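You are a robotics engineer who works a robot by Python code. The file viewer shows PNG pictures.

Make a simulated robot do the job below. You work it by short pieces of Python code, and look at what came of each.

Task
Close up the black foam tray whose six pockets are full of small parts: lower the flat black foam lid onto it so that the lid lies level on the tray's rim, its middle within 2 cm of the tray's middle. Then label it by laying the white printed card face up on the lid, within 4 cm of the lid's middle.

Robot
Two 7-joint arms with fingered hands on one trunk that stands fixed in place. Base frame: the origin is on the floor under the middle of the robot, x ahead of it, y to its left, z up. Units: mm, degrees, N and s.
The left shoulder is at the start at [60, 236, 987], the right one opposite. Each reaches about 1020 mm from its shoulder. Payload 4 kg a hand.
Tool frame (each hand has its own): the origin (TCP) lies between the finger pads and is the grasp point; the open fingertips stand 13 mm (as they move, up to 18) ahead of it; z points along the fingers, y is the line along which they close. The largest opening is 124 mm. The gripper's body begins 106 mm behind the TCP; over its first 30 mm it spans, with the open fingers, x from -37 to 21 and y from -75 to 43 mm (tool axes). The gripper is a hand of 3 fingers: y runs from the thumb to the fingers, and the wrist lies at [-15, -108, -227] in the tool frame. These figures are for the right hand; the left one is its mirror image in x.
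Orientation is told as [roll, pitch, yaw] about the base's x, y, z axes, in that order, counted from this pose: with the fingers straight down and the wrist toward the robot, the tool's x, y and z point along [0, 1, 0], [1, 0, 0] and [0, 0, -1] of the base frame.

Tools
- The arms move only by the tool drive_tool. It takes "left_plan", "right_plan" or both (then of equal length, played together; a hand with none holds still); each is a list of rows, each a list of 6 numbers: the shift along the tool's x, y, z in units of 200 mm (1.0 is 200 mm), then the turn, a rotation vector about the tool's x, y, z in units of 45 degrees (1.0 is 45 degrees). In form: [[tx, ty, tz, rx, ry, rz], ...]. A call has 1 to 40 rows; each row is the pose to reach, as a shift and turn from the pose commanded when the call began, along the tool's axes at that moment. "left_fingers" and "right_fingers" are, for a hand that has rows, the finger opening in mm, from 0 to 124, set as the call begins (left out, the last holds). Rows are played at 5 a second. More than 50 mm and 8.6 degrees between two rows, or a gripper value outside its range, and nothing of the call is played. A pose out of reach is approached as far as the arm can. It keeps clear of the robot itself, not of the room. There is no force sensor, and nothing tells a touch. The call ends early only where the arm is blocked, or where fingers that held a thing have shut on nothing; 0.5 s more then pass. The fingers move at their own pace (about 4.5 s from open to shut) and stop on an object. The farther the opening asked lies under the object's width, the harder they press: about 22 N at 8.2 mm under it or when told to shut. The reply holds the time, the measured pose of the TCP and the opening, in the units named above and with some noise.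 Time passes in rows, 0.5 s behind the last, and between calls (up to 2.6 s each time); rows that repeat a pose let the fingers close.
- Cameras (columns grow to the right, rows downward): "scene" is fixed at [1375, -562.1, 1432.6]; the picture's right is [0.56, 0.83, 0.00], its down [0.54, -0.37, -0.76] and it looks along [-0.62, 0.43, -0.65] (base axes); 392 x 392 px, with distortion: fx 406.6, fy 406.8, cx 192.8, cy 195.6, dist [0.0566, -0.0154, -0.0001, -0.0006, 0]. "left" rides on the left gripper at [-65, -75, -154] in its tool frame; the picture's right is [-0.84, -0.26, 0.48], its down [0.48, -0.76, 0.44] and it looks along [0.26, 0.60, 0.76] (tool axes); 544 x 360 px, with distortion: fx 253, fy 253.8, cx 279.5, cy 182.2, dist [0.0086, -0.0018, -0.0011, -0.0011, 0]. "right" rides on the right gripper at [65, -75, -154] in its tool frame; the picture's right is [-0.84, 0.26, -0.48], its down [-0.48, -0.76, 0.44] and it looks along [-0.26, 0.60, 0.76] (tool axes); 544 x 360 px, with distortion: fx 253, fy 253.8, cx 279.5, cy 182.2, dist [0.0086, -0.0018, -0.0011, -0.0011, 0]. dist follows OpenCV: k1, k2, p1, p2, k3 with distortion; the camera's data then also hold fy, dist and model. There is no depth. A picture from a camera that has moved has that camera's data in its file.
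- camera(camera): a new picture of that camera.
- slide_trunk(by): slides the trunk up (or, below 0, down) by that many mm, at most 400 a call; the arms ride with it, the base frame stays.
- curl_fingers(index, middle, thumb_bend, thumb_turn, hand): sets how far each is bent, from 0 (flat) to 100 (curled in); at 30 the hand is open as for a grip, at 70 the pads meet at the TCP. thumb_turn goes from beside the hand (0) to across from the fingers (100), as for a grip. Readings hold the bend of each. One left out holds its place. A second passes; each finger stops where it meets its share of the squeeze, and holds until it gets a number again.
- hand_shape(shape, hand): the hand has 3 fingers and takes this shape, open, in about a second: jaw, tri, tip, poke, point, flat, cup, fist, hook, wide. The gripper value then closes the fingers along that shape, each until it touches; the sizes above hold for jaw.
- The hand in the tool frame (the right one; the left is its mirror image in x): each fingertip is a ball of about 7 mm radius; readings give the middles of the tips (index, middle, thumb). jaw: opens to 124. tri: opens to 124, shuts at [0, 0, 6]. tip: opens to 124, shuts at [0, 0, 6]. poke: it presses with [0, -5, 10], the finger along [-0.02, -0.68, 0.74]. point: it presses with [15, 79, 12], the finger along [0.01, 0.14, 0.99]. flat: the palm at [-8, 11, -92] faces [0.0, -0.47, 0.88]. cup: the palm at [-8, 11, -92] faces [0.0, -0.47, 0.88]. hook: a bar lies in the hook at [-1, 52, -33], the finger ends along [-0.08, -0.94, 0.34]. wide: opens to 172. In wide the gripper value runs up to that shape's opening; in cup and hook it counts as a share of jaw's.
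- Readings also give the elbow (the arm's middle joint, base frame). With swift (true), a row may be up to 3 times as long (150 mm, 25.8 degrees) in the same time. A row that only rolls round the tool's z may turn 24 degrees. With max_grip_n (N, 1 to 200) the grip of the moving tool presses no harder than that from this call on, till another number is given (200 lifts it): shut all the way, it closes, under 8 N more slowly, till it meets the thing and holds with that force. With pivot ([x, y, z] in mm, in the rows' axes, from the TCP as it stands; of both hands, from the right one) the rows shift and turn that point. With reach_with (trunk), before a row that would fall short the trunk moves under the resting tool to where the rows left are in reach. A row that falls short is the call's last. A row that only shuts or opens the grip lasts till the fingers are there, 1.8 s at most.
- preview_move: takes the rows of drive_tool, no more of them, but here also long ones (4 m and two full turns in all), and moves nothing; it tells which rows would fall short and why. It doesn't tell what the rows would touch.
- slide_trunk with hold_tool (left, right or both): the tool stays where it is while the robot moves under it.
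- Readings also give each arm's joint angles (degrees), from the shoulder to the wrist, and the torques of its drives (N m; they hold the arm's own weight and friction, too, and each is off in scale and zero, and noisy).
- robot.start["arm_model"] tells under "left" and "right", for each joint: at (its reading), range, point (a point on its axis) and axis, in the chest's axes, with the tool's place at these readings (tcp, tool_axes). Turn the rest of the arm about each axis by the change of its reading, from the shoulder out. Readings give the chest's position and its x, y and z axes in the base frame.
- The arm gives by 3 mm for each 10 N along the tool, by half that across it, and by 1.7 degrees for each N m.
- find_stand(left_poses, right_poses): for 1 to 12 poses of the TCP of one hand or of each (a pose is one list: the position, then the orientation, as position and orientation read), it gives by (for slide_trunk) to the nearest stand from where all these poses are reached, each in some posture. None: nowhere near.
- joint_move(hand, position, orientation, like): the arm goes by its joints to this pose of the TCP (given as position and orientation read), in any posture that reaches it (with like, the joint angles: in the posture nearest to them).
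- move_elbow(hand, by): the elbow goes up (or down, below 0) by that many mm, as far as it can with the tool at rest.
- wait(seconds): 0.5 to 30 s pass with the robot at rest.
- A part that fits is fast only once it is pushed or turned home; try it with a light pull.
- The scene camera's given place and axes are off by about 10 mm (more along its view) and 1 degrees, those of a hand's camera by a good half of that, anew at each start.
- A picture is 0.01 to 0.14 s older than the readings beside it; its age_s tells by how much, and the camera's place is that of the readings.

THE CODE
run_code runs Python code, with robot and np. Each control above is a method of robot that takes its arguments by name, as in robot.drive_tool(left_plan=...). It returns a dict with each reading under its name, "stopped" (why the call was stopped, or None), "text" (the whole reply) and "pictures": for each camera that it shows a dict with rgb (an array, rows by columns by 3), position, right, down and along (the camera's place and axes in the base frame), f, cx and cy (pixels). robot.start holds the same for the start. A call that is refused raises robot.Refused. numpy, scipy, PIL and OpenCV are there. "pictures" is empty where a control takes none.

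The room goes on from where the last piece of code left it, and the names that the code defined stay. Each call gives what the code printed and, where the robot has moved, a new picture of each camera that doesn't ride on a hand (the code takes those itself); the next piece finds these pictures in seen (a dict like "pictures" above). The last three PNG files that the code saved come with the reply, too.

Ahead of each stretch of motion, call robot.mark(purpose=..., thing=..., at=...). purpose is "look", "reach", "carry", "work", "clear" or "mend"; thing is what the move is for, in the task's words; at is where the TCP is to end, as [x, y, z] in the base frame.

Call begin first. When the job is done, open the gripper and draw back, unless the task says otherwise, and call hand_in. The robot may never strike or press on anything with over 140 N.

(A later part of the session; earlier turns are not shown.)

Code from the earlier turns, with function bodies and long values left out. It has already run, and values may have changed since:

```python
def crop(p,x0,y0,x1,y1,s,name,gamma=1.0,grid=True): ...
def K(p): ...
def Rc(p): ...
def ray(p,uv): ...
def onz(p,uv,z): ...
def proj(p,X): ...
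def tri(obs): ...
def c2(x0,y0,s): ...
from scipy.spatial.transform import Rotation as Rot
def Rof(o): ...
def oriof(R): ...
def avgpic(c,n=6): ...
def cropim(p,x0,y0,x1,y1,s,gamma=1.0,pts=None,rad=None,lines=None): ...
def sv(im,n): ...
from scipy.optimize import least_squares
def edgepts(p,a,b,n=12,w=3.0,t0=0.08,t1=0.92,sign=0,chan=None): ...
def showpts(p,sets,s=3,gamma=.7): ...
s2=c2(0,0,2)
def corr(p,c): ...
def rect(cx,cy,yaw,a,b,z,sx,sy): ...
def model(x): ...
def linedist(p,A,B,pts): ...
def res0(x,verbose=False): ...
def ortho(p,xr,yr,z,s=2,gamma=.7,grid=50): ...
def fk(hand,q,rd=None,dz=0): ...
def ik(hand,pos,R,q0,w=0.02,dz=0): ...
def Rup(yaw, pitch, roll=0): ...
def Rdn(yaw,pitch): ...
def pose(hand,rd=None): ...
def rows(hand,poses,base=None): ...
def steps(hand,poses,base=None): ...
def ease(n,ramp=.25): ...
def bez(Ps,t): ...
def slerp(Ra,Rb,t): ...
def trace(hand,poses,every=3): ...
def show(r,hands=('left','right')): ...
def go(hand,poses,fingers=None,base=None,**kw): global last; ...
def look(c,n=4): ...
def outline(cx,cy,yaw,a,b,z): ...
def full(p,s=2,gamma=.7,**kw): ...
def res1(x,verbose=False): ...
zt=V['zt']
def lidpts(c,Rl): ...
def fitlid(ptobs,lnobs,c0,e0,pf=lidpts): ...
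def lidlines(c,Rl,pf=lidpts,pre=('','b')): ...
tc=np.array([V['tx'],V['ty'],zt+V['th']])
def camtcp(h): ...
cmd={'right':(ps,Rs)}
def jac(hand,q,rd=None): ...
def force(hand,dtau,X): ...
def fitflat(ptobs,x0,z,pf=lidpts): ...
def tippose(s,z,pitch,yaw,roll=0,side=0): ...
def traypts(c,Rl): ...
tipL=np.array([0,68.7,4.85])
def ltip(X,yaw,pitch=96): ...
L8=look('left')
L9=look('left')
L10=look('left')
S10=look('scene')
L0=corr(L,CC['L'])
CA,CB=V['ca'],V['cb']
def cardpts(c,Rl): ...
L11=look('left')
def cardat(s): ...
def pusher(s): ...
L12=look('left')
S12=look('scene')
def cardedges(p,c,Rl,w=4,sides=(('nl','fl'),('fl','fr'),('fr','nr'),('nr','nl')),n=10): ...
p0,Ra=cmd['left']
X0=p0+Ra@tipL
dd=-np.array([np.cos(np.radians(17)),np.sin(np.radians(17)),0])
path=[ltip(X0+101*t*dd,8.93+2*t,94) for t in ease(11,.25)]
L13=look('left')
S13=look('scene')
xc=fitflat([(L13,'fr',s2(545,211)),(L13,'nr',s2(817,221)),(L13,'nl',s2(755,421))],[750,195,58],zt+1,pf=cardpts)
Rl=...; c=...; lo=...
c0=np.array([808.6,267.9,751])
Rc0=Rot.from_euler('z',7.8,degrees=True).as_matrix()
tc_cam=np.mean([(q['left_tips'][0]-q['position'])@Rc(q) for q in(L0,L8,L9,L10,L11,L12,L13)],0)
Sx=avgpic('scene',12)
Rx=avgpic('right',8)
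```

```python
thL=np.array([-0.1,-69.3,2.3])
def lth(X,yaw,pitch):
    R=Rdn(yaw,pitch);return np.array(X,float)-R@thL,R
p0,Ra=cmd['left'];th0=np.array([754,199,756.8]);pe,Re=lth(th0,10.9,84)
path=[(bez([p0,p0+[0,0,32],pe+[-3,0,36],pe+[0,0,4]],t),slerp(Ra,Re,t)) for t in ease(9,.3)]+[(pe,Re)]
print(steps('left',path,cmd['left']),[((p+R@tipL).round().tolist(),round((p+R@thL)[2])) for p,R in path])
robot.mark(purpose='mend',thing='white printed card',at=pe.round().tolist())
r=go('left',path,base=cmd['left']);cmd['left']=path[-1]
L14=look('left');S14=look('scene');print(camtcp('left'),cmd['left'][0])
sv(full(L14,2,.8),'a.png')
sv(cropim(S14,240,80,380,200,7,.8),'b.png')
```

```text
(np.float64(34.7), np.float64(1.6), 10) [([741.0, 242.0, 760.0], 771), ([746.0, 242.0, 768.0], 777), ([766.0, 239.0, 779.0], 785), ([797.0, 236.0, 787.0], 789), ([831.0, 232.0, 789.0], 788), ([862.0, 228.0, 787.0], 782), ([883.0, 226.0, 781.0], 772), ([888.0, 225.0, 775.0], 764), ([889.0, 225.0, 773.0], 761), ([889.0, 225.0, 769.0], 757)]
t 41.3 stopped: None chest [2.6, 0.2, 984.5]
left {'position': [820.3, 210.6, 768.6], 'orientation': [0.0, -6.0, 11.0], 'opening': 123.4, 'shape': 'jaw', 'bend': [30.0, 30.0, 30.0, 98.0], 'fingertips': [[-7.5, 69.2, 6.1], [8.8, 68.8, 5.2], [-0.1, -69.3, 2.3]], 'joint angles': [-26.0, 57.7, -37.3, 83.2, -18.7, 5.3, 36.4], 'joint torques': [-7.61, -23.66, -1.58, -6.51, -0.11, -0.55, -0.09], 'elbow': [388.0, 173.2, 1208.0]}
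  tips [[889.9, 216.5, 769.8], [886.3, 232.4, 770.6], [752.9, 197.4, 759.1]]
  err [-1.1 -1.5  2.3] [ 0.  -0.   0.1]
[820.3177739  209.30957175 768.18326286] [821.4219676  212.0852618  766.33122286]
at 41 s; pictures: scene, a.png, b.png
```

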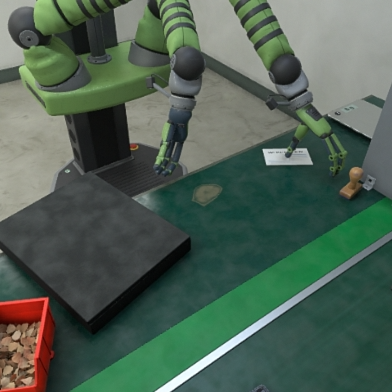

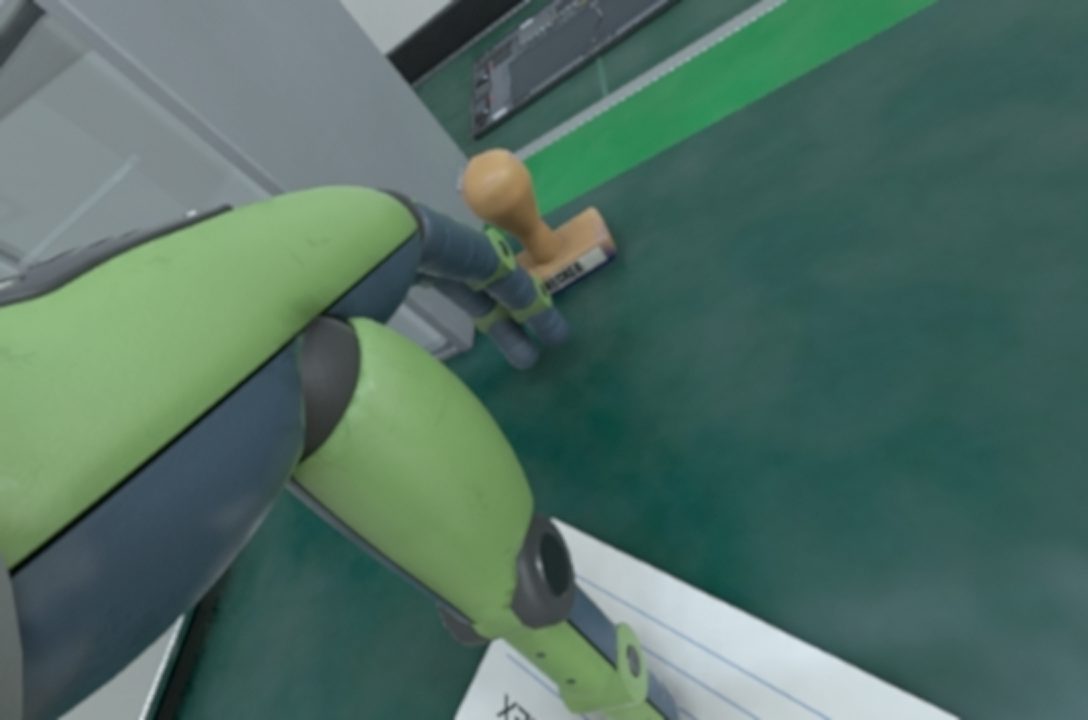

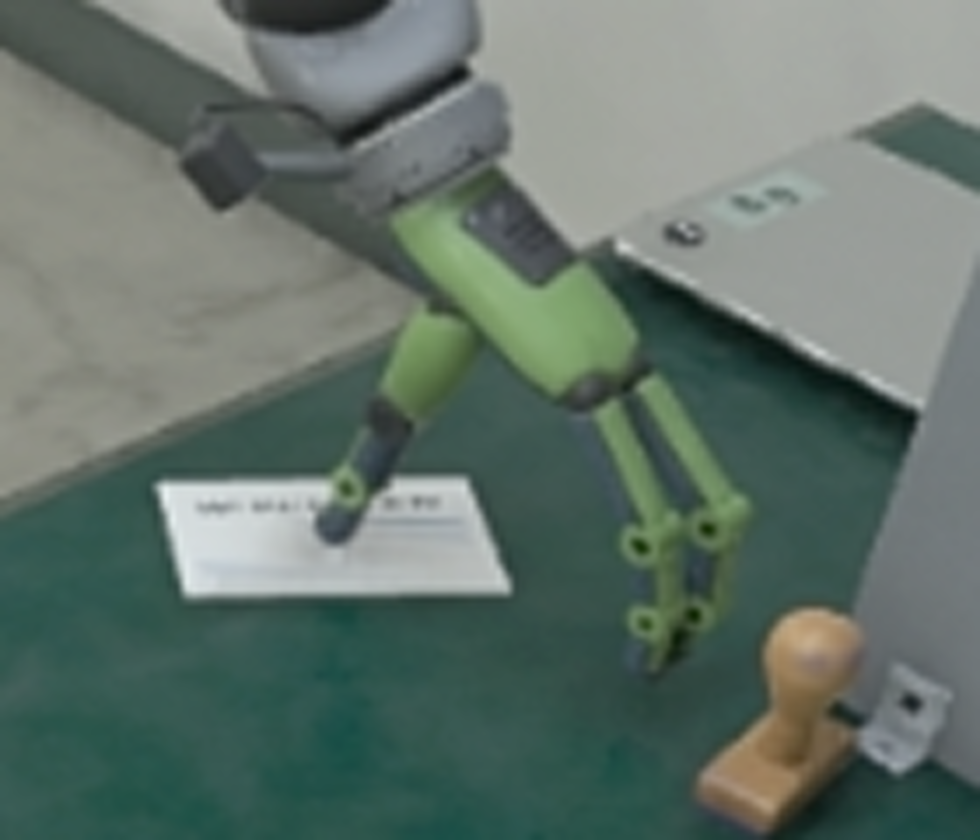

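```python
def cardflat(ps_,x0,z,w=3,it=3):
    x=np.array(x0,float)
    for i in range(it):
        c=np.r_[x[:2],z];Rl=Rot.from_euler('z',x[2],degrees=True).as_matrix();lo=[]
        for p in ps_:lo+=cardedges(p,c,Rl,w if p['f']>300 else w*1.5)
        def f(x):
            d=cardpts(np.r_[x[:2],z],Rot.from_euler('z',x[2],degrees=True).as_matrix());return np.concatenate([linedist(p,d[a],d[b],pts) for p,a,b,pts in lo])
        s=least_squares(f,x,loss='soft_l1');x=s.x
    print('card',x.round(1),'n',len(s.fun),'rms',np.sqrt(np.mean(s.fun**2)).round(2));return x
xc=cardflat([S14,L14],[750,198,56.5],751)
th1=th0+[-28,-4,0]
path=[lth(bez([th0,th1],t),10.9,84) for t in ease(5,.3)]
robot.mark(purpose='work',thing='white printed card',at=lth(th0+[-77,-10,0],10.9,84)[0].round().tolist())
r=go('left',path,base=cmd['left']);cmd['left']=path[-1]
L15=look('left');S15=look('scene')
sv(full(L15,2,.8),'a.png')
sv(cropim(S15,240,80,380,200,7,.8,lines=[outline(xc[0]-28,xc[1]-4,xc[2],CA,CB,752)]),'b.png')
```

```text
card [749.6 196.9  56.5] n 53 rms 0.45
t 43.4 stopped: None chest [2.5, 0.1, 984.0]
left {'position': [792.8, 206.8, 768.4], 'orientation': [0.0, -5.9, 10.9], 'opening': 123.4, 'shape': 'jaw', 'bend': [30.0, 30.0, 30.0, 98.0], 'fingertips': [[-7.5, 69.2, 6.1], [8.8, 68.8, 5.2], [-0.1, -69.3, 2.3]], 'joint angles': [-29.4, 55.7, -39.6, 89.8, -36.0, 2.2, 54.7], 'joint torques': [-8.58, -22.33, -2.27, -6.27, 0.04, -0.48, -0.06], 'elbow': [373.0, 163.7, 1224.0]}
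  tips [[862.4, 212.6, 769.4], [858.9, 228.5, 770.3], [725.4, 193.7, 759.0]]
  err [-0.6 -1.3  2.1] [-0.   0.1 -0. ]
at 43 s; pictures: scene, a.png, b.png
```

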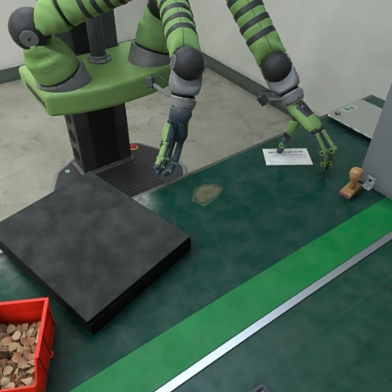

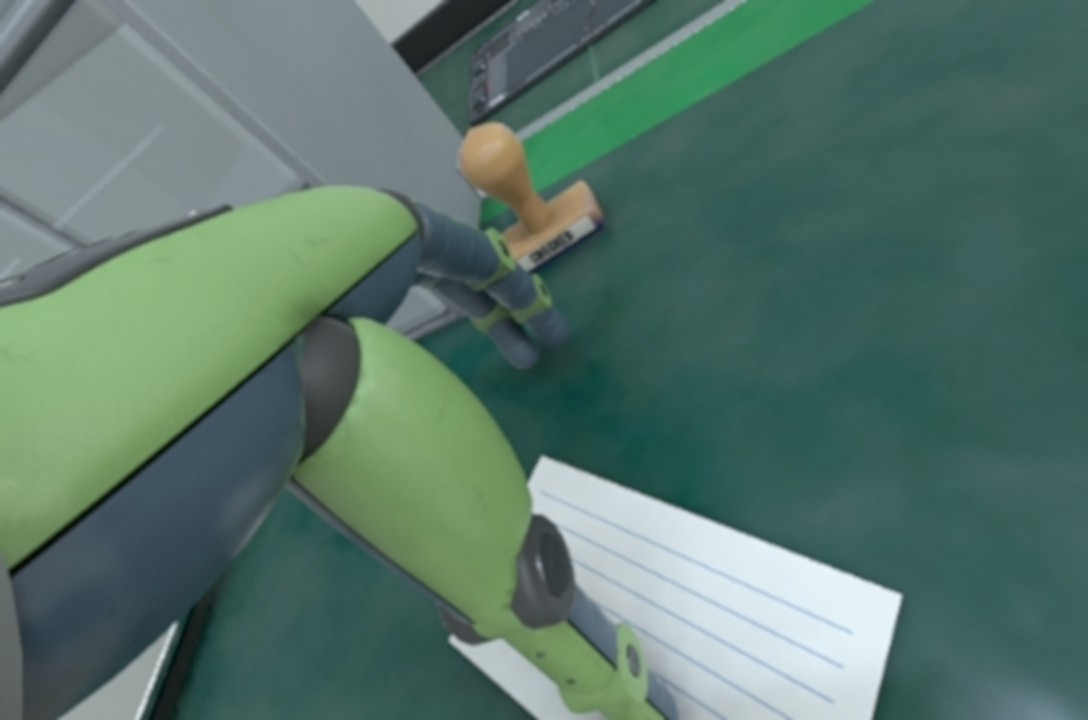

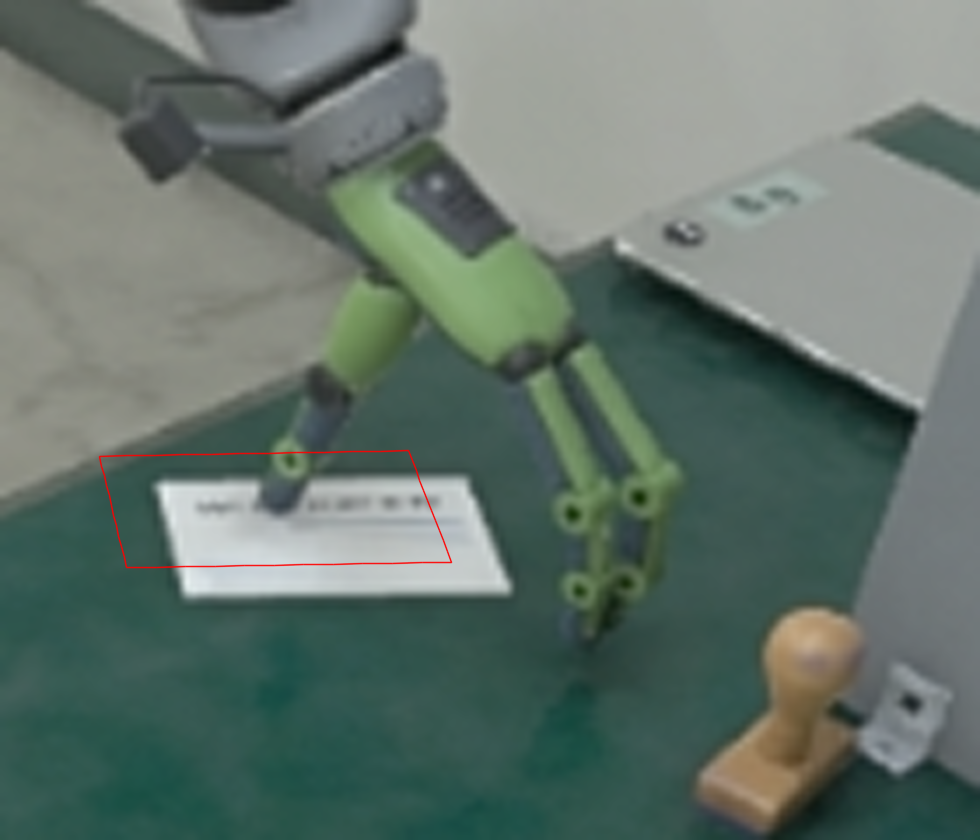

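```python
tau14=np.array([-7.61, -23.66, -1.58, -6.51, -0.11, -0.55, -0.09])
th0=np.array([755,200,753.3])
path=[lth(X,10.9,84) for X in([729,195.5,760.5],[741,197.5,762],[752,199.5,760.5],[755,200,756.5],th0)]
robot.mark(purpose='mend',thing='white printed card',at=path[-1][0].round().tolist())
r=go('left',path,base=cmd['left']);cmd['left']=path[-1]
print(force('left',np.array(r['left_joint torques'])-tau14,th0),camtcp('left'))
```

```text
t 44.8 stopped: None chest [2.4, 0.1, 984.1]
left {'position': [820.8, 211.3, 768.0], 'orientation': [0.0, -5.9, 10.9], 'opening': 124.0, 'shape': 'jaw', 'bend': [30.0, 30.0, 30.0, 98.0], 'fingertips': [[-7.5, 69.2, 6.1], [8.8, 68.8, 5.2], [-0.3, -70.3, 1.8]], 'joint angles': [-23.8, 56.7, -33.9, 82.8, -36.5, 6.5, 51.9], 'joint torques': [-7.1, -22.27, -1.07, -6.07, -0.15, -0.29, -0.07], 'elbow': [389.3, 188.8, 1210.2]}
  tips [[890.4, 217.1, 769.0], [886.9, 233.0, 769.9], [752.4, 197.8, 759.0]]
  err [-1.6 -1.8  5.2] [-0.   0.1 -0. ]
(array([0.9, 0.1, 1.5]), array([ 0.22,  0.29,  0.28, -0.48, -0.04,  0.07,  0.05])) [821.71003471 211.32773951 766.42520642]
at 45 s; pictures: scene
```

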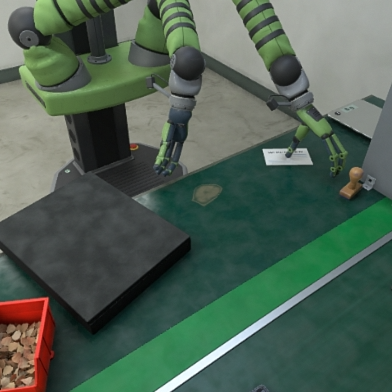

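```python
tau16=np.array(r['left_joint torques'])
path=[lth(X,10.9,84) for X in([754.5,200,751.8],[751,199.5,751.3],[745,198.7,751.3],[739,198,751.3],[735,197.5,751.3])]
robot.mark(purpose='work',thing='white printed card',at=lth(th0+[-77,-10,0],10.9,84)[0].round().tolist())
r=go('left',path,base=cmd['left']);cmd['left']=path[-1]
print(force('left',np.array(r['left_joint torques'])-tau14,th0+[-20,0,0]),camtcp('left'))
L16=look('left');S16=look('scene')
sv(full(L16,2,.8),'a.png')
sv(cropim(S16,240,80,380,200,7,.8,lines=[outline(xc[0]-20,xc[1]-2.5,xc[2],CA,CB,752)]),'b.png')
```

```text
t 46.3 stopped: None chest [2.4, 0.1, 984.1]
left {'position': [802.9, 208.2, 766.4], 'orientation': [-0.1, -5.6, 10.9], 'opening': 120.4, 'shape': 'jaw', 'bend': [30.0, 30.0, 32.0, 98.0], 'fingertips': [[-7.5, 69.2, 6.1], [8.8, 68.8, 5.2], [-0.1, -68.2, 2.3]], 'joint angles': [-26.6, 55.8, -36.6, 87.0, -36.0, 4.3, 53.0], 'joint torques': [-7.32, -18.09, -0.44, -2.29, -0.11, 0.38, -0.21], 'elbow': [380.7, 179.2, 1216.1]}
  tips [[872.5, 214.0, 767.1], [869.0, 229.9, 767.9], [736.5, 195.3, 757.5]]
  err [ 0.5 -2.4  5.6] [-0.2  0.4 -0. ]
(array([4.8, 1. , 6.7]), array([-0.86,  0.58, -0.27, -0.21, -0.01,  0.  , -0.04])) [804.22255088 209.02153136 768.04102641]
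at 46 s; pictures: scene, a.png, b.png
```

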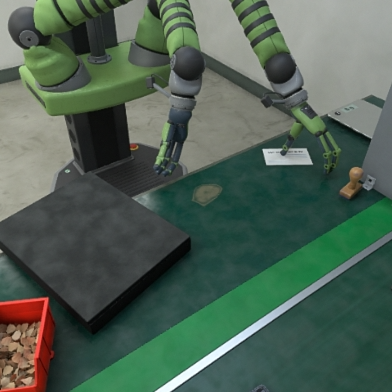

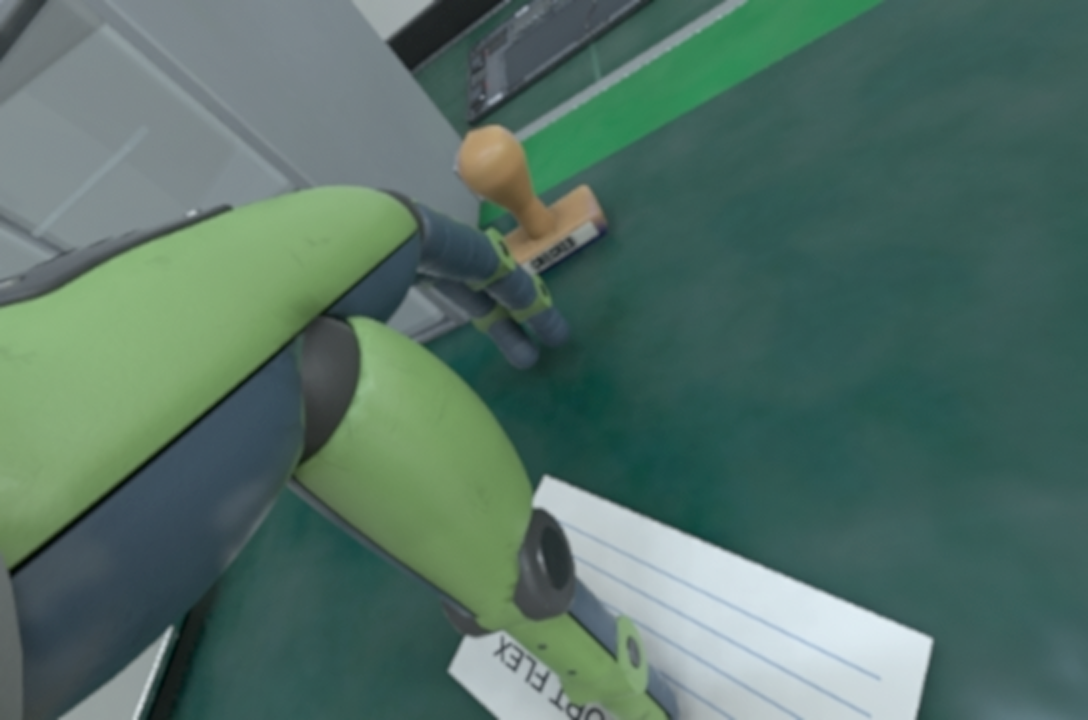

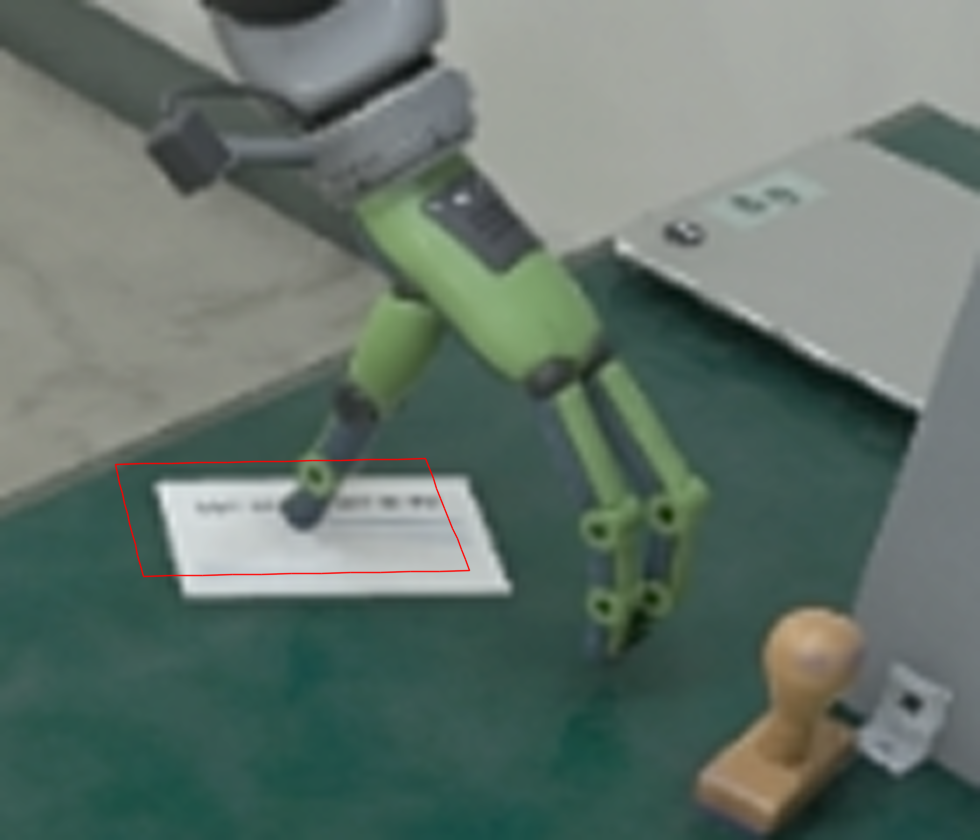

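```python
thA=np.array([735,197.5,751.3]);thB=np.array([795.5,172.5,751.0])
ts=ease(8,.3)
path=[lth(bez([thA+[0,0,7],thA+[2,0,32],thB+[0,0,32],thB+[0,0,8]],t),10.9-33.9*t,84-2*t) for t in ts]+[lth(thB,-23,82)]
print(steps('left',path,cmd['left']),[((p+R@tipL).round().tolist(),round((p+R@thL)[2])) for p,R in path]);trace('left',path+[lth([715,201,751],-23,82)],2)
print(robot.preview_move(left_plan=rows('left',path+[lth([715,201,751],-23,82)],cmd['left']))['text'])
print('stamp base',[onz(L11,s2(*uv),750).round() for uv in((578,234),(694,160))])
```

```text
(np.float64(20.2), np.float64(6.0), 9) [([871.0, 221.0, 773.0], 761), ([876.0, 210.0, 780.0], 768), ([888.0, 191.0, 788.0], 775), ([903.0, 171.0, 791.0], 777), ([915.0, 150.0, 790.0], 775), ([922.0, 132.0, 784.0], 768), ([923.0, 122.0, 778.0], 762), ([922.0, 119.0, 776.0], 759), ([922.0, 119.0, 768.0], 751)]
0 [803. 209. 771.] [-26.  55. -36.  87. -37.   4.  52.] 0.0 [ 380.  182. 1218.]
2 [819. 191. 785.] [-17.  52. -22.  83. -42.   6.  42.] 0.0 [ 385.  231. 1217.]
4 [848. 164. 786.] [ -3.  54.  -0.  75. -45.  11.  24.] 0.0 [ 404.  290. 1181.]
6 [859. 147. 773.] [  7.  58.  16.  70. -45.  16.   7.] 0.0 [ 417.  327. 1140.]
8 [858. 146. 763.] [  8.  59.  17.  69. -45.  15.   5.] 0.0 [ 420.  330. 1131.]
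9 [778. 174. 763.] [  5.  47.   5.  91. -43.   2.   9.] 0.0 [ 379.  339. 1203.]
every row is in reach
left fingertips at the last pose, as now bent (base frame): [[838.0, 139.0, 769.0], [844.0, 155.0, 769.0], [715.0, 200.0, 752.0]]
stamp base [array([938., 248., 750.]), array([945., 187., 750.])]
at 46 s; pictures: scene
```

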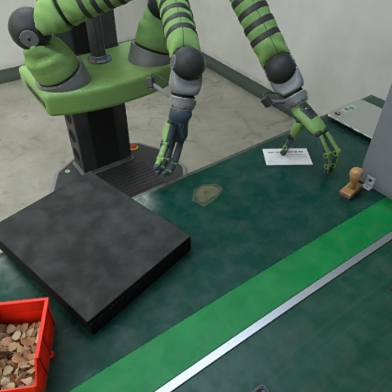

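```python
robot.mark(purpose='mend',thing='white printed card',at=path[-1][0].round().tolist())
r=go('left',path,base=cmd['left']);cmd['left']=path[-1]
print(camtcp('left'))
L17=look('left');S17=look('scene')
xc=cardflat([S17],xc,751)
sv(full(L17,2,.8),'a.png')
sv(cropim(S17,240,90,380,210,7,.8,pts=L17['left_tips'],rad=7),'b.png')
```

```text
t 48.6 stopped: None chest [2.5, 0.4, 984.5]
left {'position': [856.9, 145.0, 767.0], 'orientation': [0.2, -8.2, -23.0], 'opening': 120.8, 'shape': 'jaw', 'bend': [30.0, 30.0, 32.0, 98.0], 'fingertips': [[-7.5, 69.2, 6.1], [8.8, 68.8, 5.2], [0.2, -71.0, 2.5]], 'joint angles': [8.5, 58.9, 18.7, 70.2, -50.2, 15.7, 9.2], 'joint torques': [-6.61, -23.14, 5.54, -4.65, 0.02, -0.37, -0.12], 'elbow': [418.1, 331.9, 1137.3]}
  tips [[917.8, 111.0, 770.8], [923.7, 126.2, 771.7], [792.6, 172.5, 754.4]]
  err [-1.5 -0.9  4.1] [ 0.1 -0.3  0. ]
[859.02829134 144.15239307 767.99713174]
card [749.1 198.5  56.8] n 28 rms 0.66
at 49 s; pictures: scene, a.png, b.png
```

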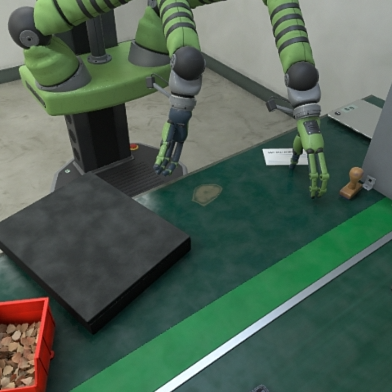

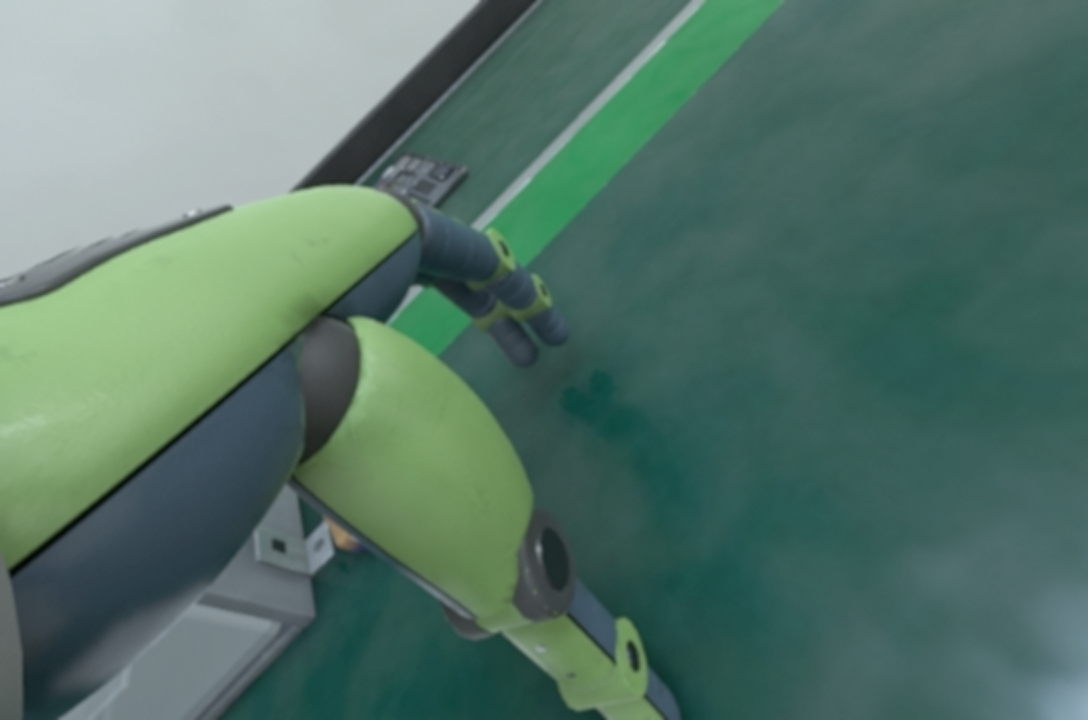

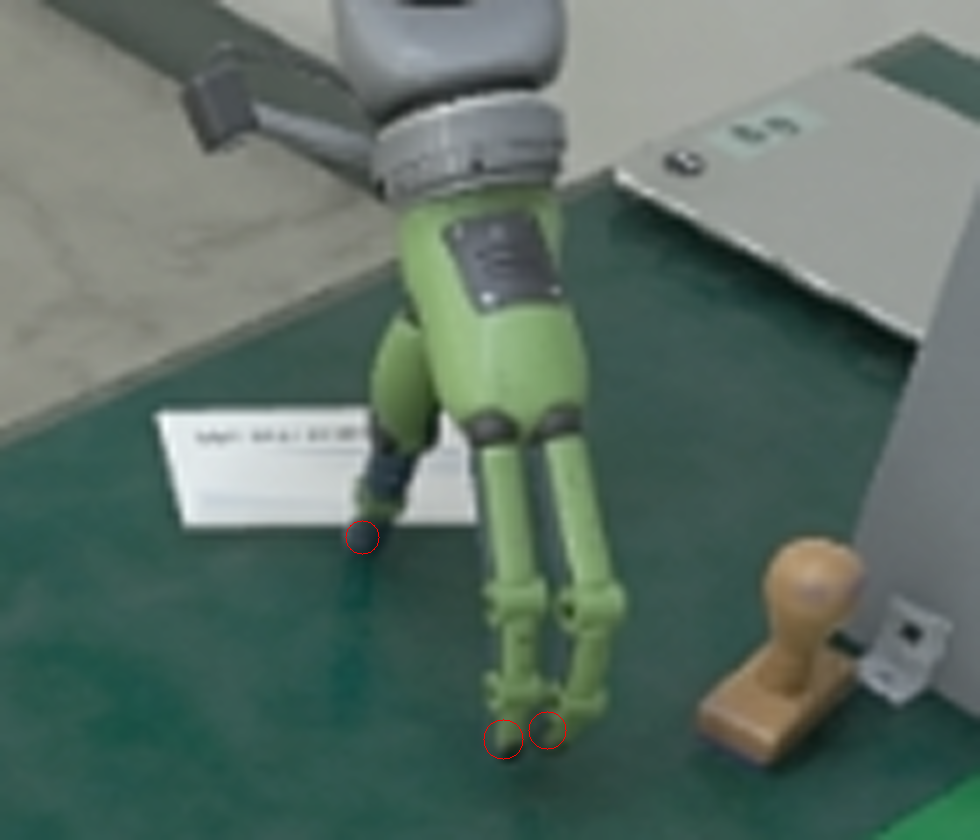

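```python
def dirv(a):return np.array([np.cos(np.radians(a)),np.sin(np.radians(a)),0])
thC=thB+36*dirv(160)
path=[lth(bez([thB,thC],t),-23,82) for t in ease(7,.2)]
robot.mark(purpose='work',thing='white printed card',at=lth(thB+88*dirv(160),-23,82)[0].round().tolist())
r=go('left',path,base=cmd['left']);cmd['left']=path[-1]
S18=look('scene')
sv(cropim(S18,230,80,370,200,7,.8,lines=[outline(xc[0]-28,xc[1]+10,xc[2],CA,CB,752)]),'b.png')
```

```text
t 50.6 stopped: None chest [2.5, 0.4, 984.3]
left {'position': [823.6, 156.6, 767.3], 'orientation': [0.1, -7.9, -23.0], 'opening': 117.4, 'shape': 'jaw', 'bend': [30.0, 30.0, 34.0, 98.0], 'fingertips': [[-7.5, 69.2, 6.1], [8.8, 68.8, 5.2], [0.0, -69.3, 2.1]], 'joint angles': [7.4, 53.3, 13.3, 79.8, -50.7, 10.0, 13.5], 'joint torques': [-7.38, -22.39, 4.31, -3.41, -0.04, 0.13, 0.0], 'elbow': [400.6, 339.8, 1168.1]}
  tips [[884.5, 122.6, 770.8], [890.4, 137.8, 771.6], [760.7, 183.3, 755.7]]
  err [-1.  -1.6  4.4] [0.1 0.1 0. ]
at 51 s; pictures: scene, b.png
```

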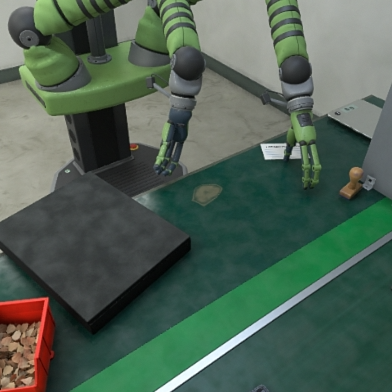

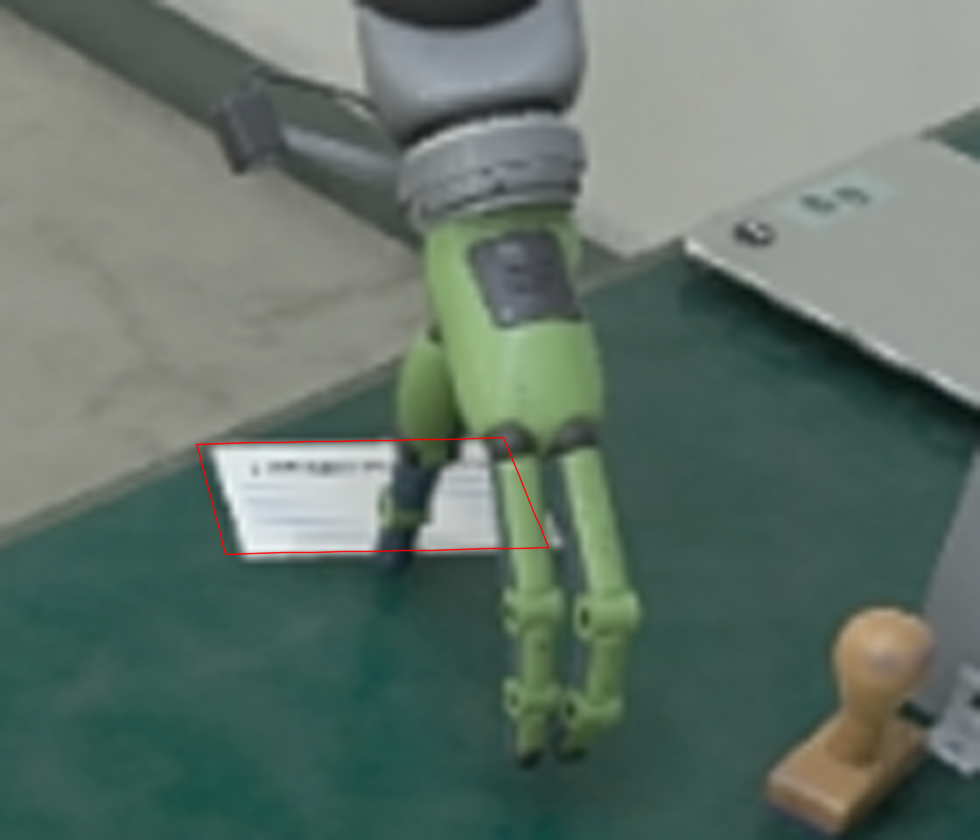

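```python
w=c2(230,80,7)
xc2=fitflat([(S18,'nl',w(212,446)),(S18,'nr',w(244,560)),(S18,'fr',w(561,546))],xc,751,pf=cardpts)
Rl=Rot.from_euler('z',xc2[2],degrees=True).as_matrix();print((S18['left_tips'][2]-np.r_[xc2[:2],751])@Rl)
sv(cropim(S18,250,130,320,170,16,1.0),'b.png')
```

```text
flat fit [725.3 212.9  57.9] res [-0.4  0.2 -0.2 -0.4  0.5  0.2]
[ -6.22014989 -45.70741307   4.69502625]
at 51 s; pictures: b.png
```

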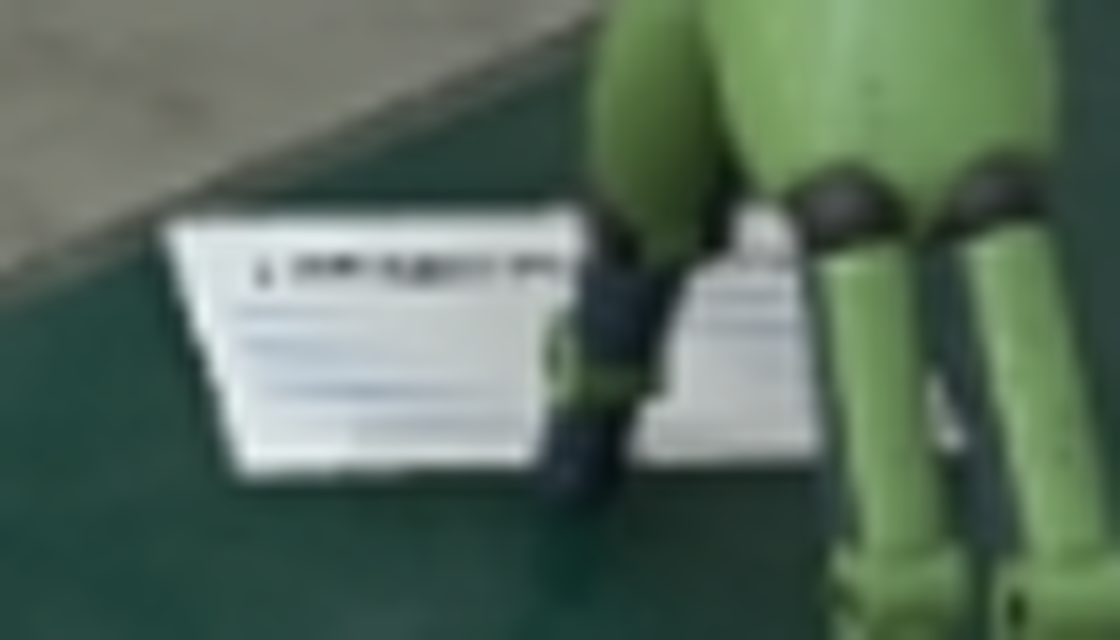

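```python
thD=thC+60*dirv(155)
path=[lth(bez([thC,thD],t),-23,82) for t in ease(11,.2)]
robot.mark(purpose='work',thing='white printed card',at=path[-1][0].round().tolist())
r=go('left',path,base=cmd['left']);cmd['left']=path[-1]
S19=look('scene')
sv(cropim(S19,230,100,330,180,10,.9),'b.png')
```

```text
t 53.5 stopped: None chest [2.4, 0.5, 984.3]
left {'position': [769.3, 183.8, 766.4], 'orientation': [0.3, -7.9, -22.9], 'opening': 124.1, 'shape': 'jaw', 'bend': [30.0, 30.0, 29.0, 98.0], 'fingertips': [[-7.5, 69.2, 6.1], [8.8, 68.8, 5.2], [1.3, -77.3, -2.3]], 'joint angles': [4.5, 45.8, 4.2, 93.2, -50.3, 0.6, 16.9], 'joint torques': [-6.84, -22.2, 4.88, -5.67, -0.01, -0.57, -0.07], 'elbow': [369.0, 341.7, 1215.3]}
  tips [[830.3, 149.9, 769.8], [836.2, 165.1, 770.8], [699.0, 214.9, 758.1]]
  err [-0.9  0.2  3.5] [ 0.3 -0.   0.1]
at 54 s; pictures: scene, b.png
```

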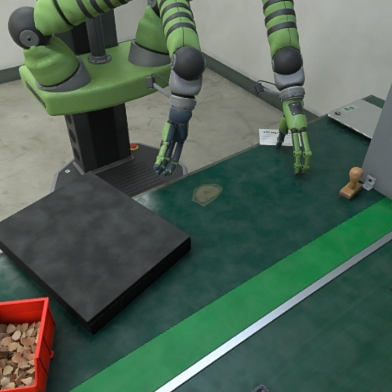

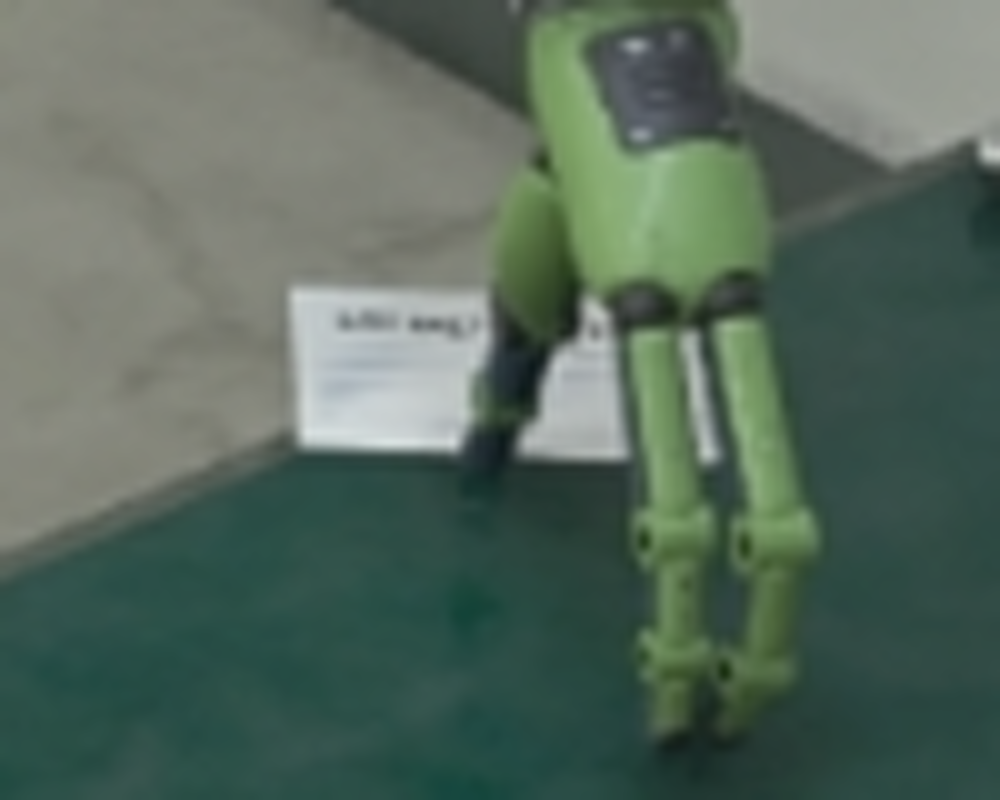

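```python
w=c2(230,100,10)
xc3=fitflat([(S19,'nl',w(289,285)),(S19,'nr',w(298,449)),(S19,'fr',w(722,465))],xc2,751,pf=cardpts)
Rl=Rot.from_euler('z',xc3[2],degrees=True).as_matrix();c=np.r_[xc3[:2],751]
print({k:v.round(1) for k,v in cardpts(c,Rl).items() if k[0]!='b'})
for yl in(0,8,14,20):print(yl,(c+Rl@[-55,yl,0]).round(1))
gy=xc3[2];gp=c+Rl@[-55,10,0];Rp=Rup(gy,16)
p0,Ra=cmd['right']
pa=[(bez([p0,[600,-40,830],gp-110*dirv(gy)+[0,0,15],gp-45*dirv(gy)],t),slerp(Ra,Rp,t)) for t in ease(18,.2)]+[(gp,Rp)]
for py in(-75.6,14.4):
    Rq=Rup(py,52);pq=tc-55*dirv(py)+[0,0,85]
    pb=[(bez([gp,gp+[0,0,110],pq+[-30,100,20],pq],t),slerp(Rp,Rq,t)) for t in ease(22,.2)]+[(pq-[0,0,55],Rq)]
    trace('right',pa+pb,3)
    print(robot.preview_move(right_plan=rows('right',(pa+pb)[1::2],cmd['right']))['text'])
```

```text
flat fit [669.1 250.6  48.3] res [-0.3  1.  -1.1 -1.2  1.4  0. ]
{'nl': array([597. , 228.3, 751.8]), 'fl': array([682.8, 324.8, 751.8]), 'fr': array([741.2, 272.9, 751.8]), 'nr': array([655.3, 176.4, 751.8])}
0 [632.5 209.5 751. ]
8 [626.5 214.8 751. ]
14 [622.1 218.8 751. ]
20 [617.6 222.8 751. ]
0 [ 666. -161.  822.] [ -65.   82.  -79.   95. -131.  -52.   42.] 0.0 [ 263.   69. 1146.]
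3 [ 638. -104.  821.] [ -74.   78.  -73.  105. -129.  -40.   29.] 0.0 [ 205.   82. 1180.]
6 [605. -18. 808.] [ -80.   69.  -61.  114. -126.  -22.   10.] 0.0 [ 161.   65. 1229.]
9 [584.  64. 788.] [ -71.   57.  -40.  118. -131.   -1.   -6.] 0.0 [ 199.    4. 1273.]
12 [579. 133. 767.] [ -55.   54.  -20.  118. -150.   12.  -14.] 0.0 [ 271.  -49. 1269.]
15 [591. 176. 753.] [ -38.   55.   -5.  114. -163.   14.  -31.] 0.0 [ 339. -104. 1240.]
18 [625. 216. 751.] [ -37.   59.   -4.  103. -161.    8.  -37.] 0.0 [ 354.  -93. 1216.]
21 [626. 212. 769.] [ -43.   58.  -10.  104. -154.    5.  -32.] 0.0 [ 326.  -72. 1235.]
24 [634. 161. 811.] [ -58.   55.  -28.  105. -142.   -6.  -17.] 0.0 [ 260.  -38. 1270.]
27 [652.  60. 843.] [ -65.   54.  -45.  106. -139.  -20.   -2.] 0.0 [ 227.  -32. 1286.]
30 [674. -65. 864.] [ -63.   54.  -58.  104. -140.  -33.   11.] 0.0 [ 241.  -45. 1286.]
33 [ 698. -190.  873.] [ -54.   56.  -66.   95. -141.  -48.   24.] 0.0 [ 290.  -69. 1267.]
36 [ 720. -293.  873.] [ -40.   61.  -69.   79. -141.  -63.   38.] 0.0 [ 355. -108. 1223.]
39 [ 730. -333.  868.] [ -32.   64.  -70.   68. -140.  -73.   49.] 0.0 [ 390. -139. 1190.]
41 [ 730. -335.  813.] [ -30.   68.  -68.   70. -138.  -68.   48.] 0.0 [ 403. -137. 1166.]
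every row is in reach
right fingertips at the last pose, as now bent (base frame): [[720.0, -326.0, 797.0], [737.0, -322.0, 797.0], [736.0, -356.0, 819.0]]
0 [ 666. -161.  822.] [ -65.   82.  -79.   95. -131.  -52.   42.] 0.0 [ 263.   69. 1146.]
3 [ 638. -104.  821.] [ -74.   78.  -73.  105. -129.  -40.   29.] 0.0 [ 205.   82. 1180.]
6 [605. -18. 808.] [ -80.   69.  -61.  114. -126.  -22.   10.] 0.0 [ 161.   65. 1229.]
9 [584.  64. 788.] [ -71.   57.  -40.  118. -131.   -1.   -6.] 0.0 [ 199.    4. 1273.]
12 [579. 133. 767.] [ -55.   54.  -20.  118. -150.   12.  -14.] 0.0 [ 271.  -49. 1269.]
15 [591. 176. 753.] [ -38.   55.   -5.  114. -163.   14.  -31.] 0.0 [ 339. -104. 1240.]
18 [625. 216. 751.] [ -37.   59.   -4.  103. -161.    8.  -37.] 0.0 [ 354.  -93. 1216.]
21 [625. 211. 769.] [ -41.   57.   -9.  103. -158.    3.  -35.] 0.0 [ 333.  -83. 1234.]
24 [630. 153. 811.] [ -47.   50.  -19.  106. -156.   -8.  -31.] 0.0 [ 295.  -96. 1277.]
27 [639.  38. 843.] [ -46.   41.  -28.  111. -159.  -19.  -31.] 0.0 [ 274. -147. 1311.]
30 [ 651. -104.  864.] [ -41.   34.  -37.  111. -163.  -29.  -34.] 0.0 [ 264. -203. 1327.]
33 [ 666. -245.  873.] [ -36.   34.  -47.  105. -163.  -41.  -41.] 0.0 [ 275. -232. 1322.]
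36 [ 681. -358.  873.] [ -27.   38.  -52.   94. -163.  -52.  -44.] 0.0 [ 309. -249. 1297.]
39 [ 690. -399.  868.] [ -24.   41.  -54.   88. -163.  -57.  -43.] 0.0 [ 331. -254. 1278.]
41 [ 691. -401.  813.] [ -20.   45.  -51.   90. -160.  -51.  -45.] 0.0 [ 353. -255. 1256.]
every row is in reach
right fingertips at the last pose, as now bent (base frame): [[682.0, -414.0, 797.0], [678.0, -397.0, 797.0], [711.0, -398.0, 819.0]]
at 54 s; pictures: scene
```

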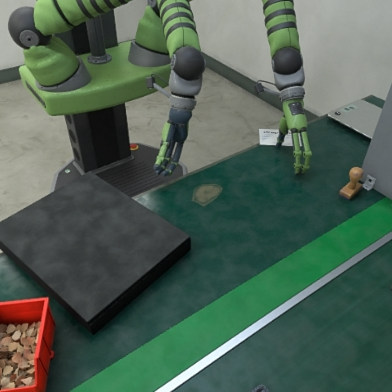

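```python
S19=look('scene',10)
lo=[(S19,'nr','nl',edgepts(S19,w(289,285),w(298,449),8,w=2)),(S19,'nl','fl',edgepts(S19,w(289,285),w(485,290),8,w=2)),(S19,'nr','fr',edgepts(S19,w(298,449),w(455,455),8,w=2)),(S19,'nr','fr',edgepts(S19,w(520,458),w(625,462),5,w=2))]
po=[(S19,'nl',w(289,285)),(S19,'nr',w(298,449))]
def f(x):
    d=cardpts(np.r_[x[:2],751],Rot.from_euler('z',x[2],degrees=True).as_matrix());return np.concatenate([linedist(p,d[a],d[b],pts) for p,a,b,pts in lo])
s=least_squares(f,xc3);print(s.x,s.fun.round(1))
sv(np.vstack([cropim(S19,250,120,320,155,16,1.0),cropim(S19,250,120,320,155,16,1.0,lines=[outline(*s.x,CA,CB,751.8)])]),'b.png')
```

```text
[670.44311151 252.77947209  49.31644295] [-0.2 -0.2 -0.3 -0.1  0.2  0.2  0.3  0.2 -0.8 -0.8 -0.9 -1.1 -1.1 -1.2 -1.1 -1.2  0.8  0.8  0.7  0.7  0.6  0.5  0.5  0.3  0.5  0.5  0.6  0.5  0.4]
at 54 s; pictures: b.png
```

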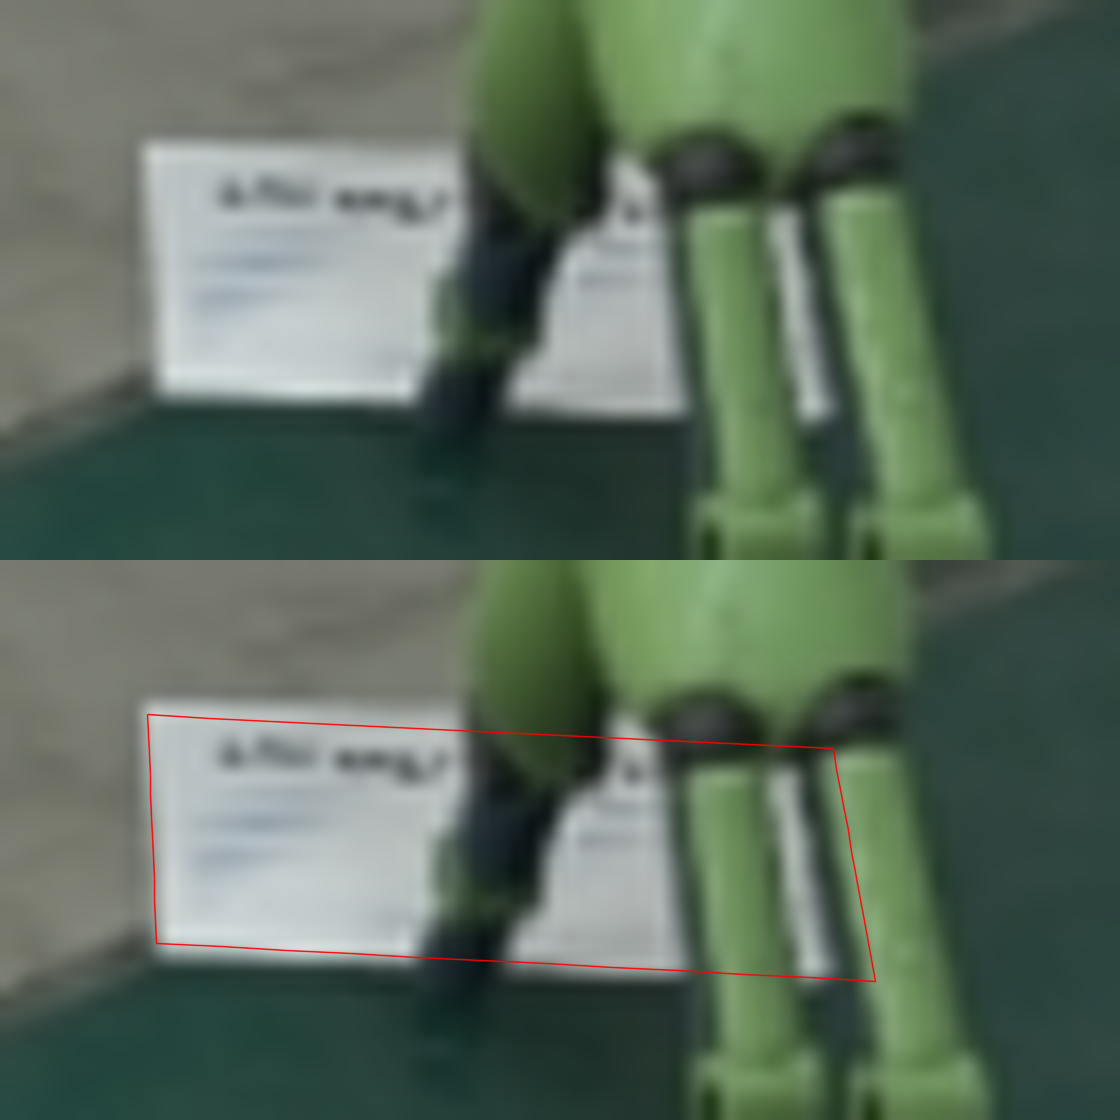

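```python
p0,Ra=cmd['left'];pk=np.array([700,340,920.]);Rk=Rdn(-10,86)
pa_=p0+[3,-1.5,6];pb_=p0+[6,-3,16]
path=[(pa_,Ra),(pb_,Ra)]+[(bez([pb_,pb_+[3,0,80],pk],t),slerp(Ra,Rk,t)) for t in np.cumsum([.6,.9,1,1,1,.9,.6,.25])/6.25]
print(steps('left',path,cmd['left']))
robot.mark(purpose='clear',thing='white printed card',at=pk.tolist())
r=go('left',path,base=cmd['left']);cmd['left']=path[-1]
S20=look('scene');L20=look('left')
xc4=cardflat([S20,L20],[672,251,50],751)
c=np.r_[xc4[:2],751];Rl=Rot.from_euler('z',xc4[2],degrees=True).as_matrix()
fitlid([],cardedges(S20,c,Rl,3)+cardedges(L20,c,Rl,4),c,[0,0,xc4[2]],pf=cardpts)
o=[outline(*xc4,CA,CB,751.8),np.linspace([650,50,750],[650,450,750],20)]
sv(full(L20,2,.8,lines=o),'a.png');sv(cropim(S20,230,100,330,180,10,.9,lines=o),'b.png')
```

```text
(np.float64(44.6), np.float64(2.2), 10)
t 56.2 stopped: None chest [2.2, 2.0, 986.6]
left {'position': [696.2, 340.4, 920.8], 'orientation': [-0.1, -4.2, -10.2], 'opening': 118.4, 'shape': 'jaw', 'bend': [30.0, 30.0, 23.0, 98.0], 'fingertips': [[-7.5, 69.2, 6.1], [8.8, 68.8, 5.2], [0.0, -69.2, 2.6]], 'joint angles': [27.4, 23.5, 24.1, 99.7, -37.5, 20.2, 4.7], 'joint torques': [-5.15, -20.65, 6.6, -7.26, 0.05, -0.78, -0.08], 'elbow': [236.7, 427.1, 1290.9]}
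  tips [[763.2, 320.7, 919.8], [765.7, 336.8, 920.6], [628.5, 352.6, 913.1]]
  err [-3.8  0.4  0.8] [-0.1 -0.2 -0.2]
card [670.5 250.6  51.2] n 80 rms 0.5
fit [670.7 250.7 750.    1.2   1.3  51.1] rms 0.24 max 0.5
at 56 s; pictures: scene, a.png, b.png
```

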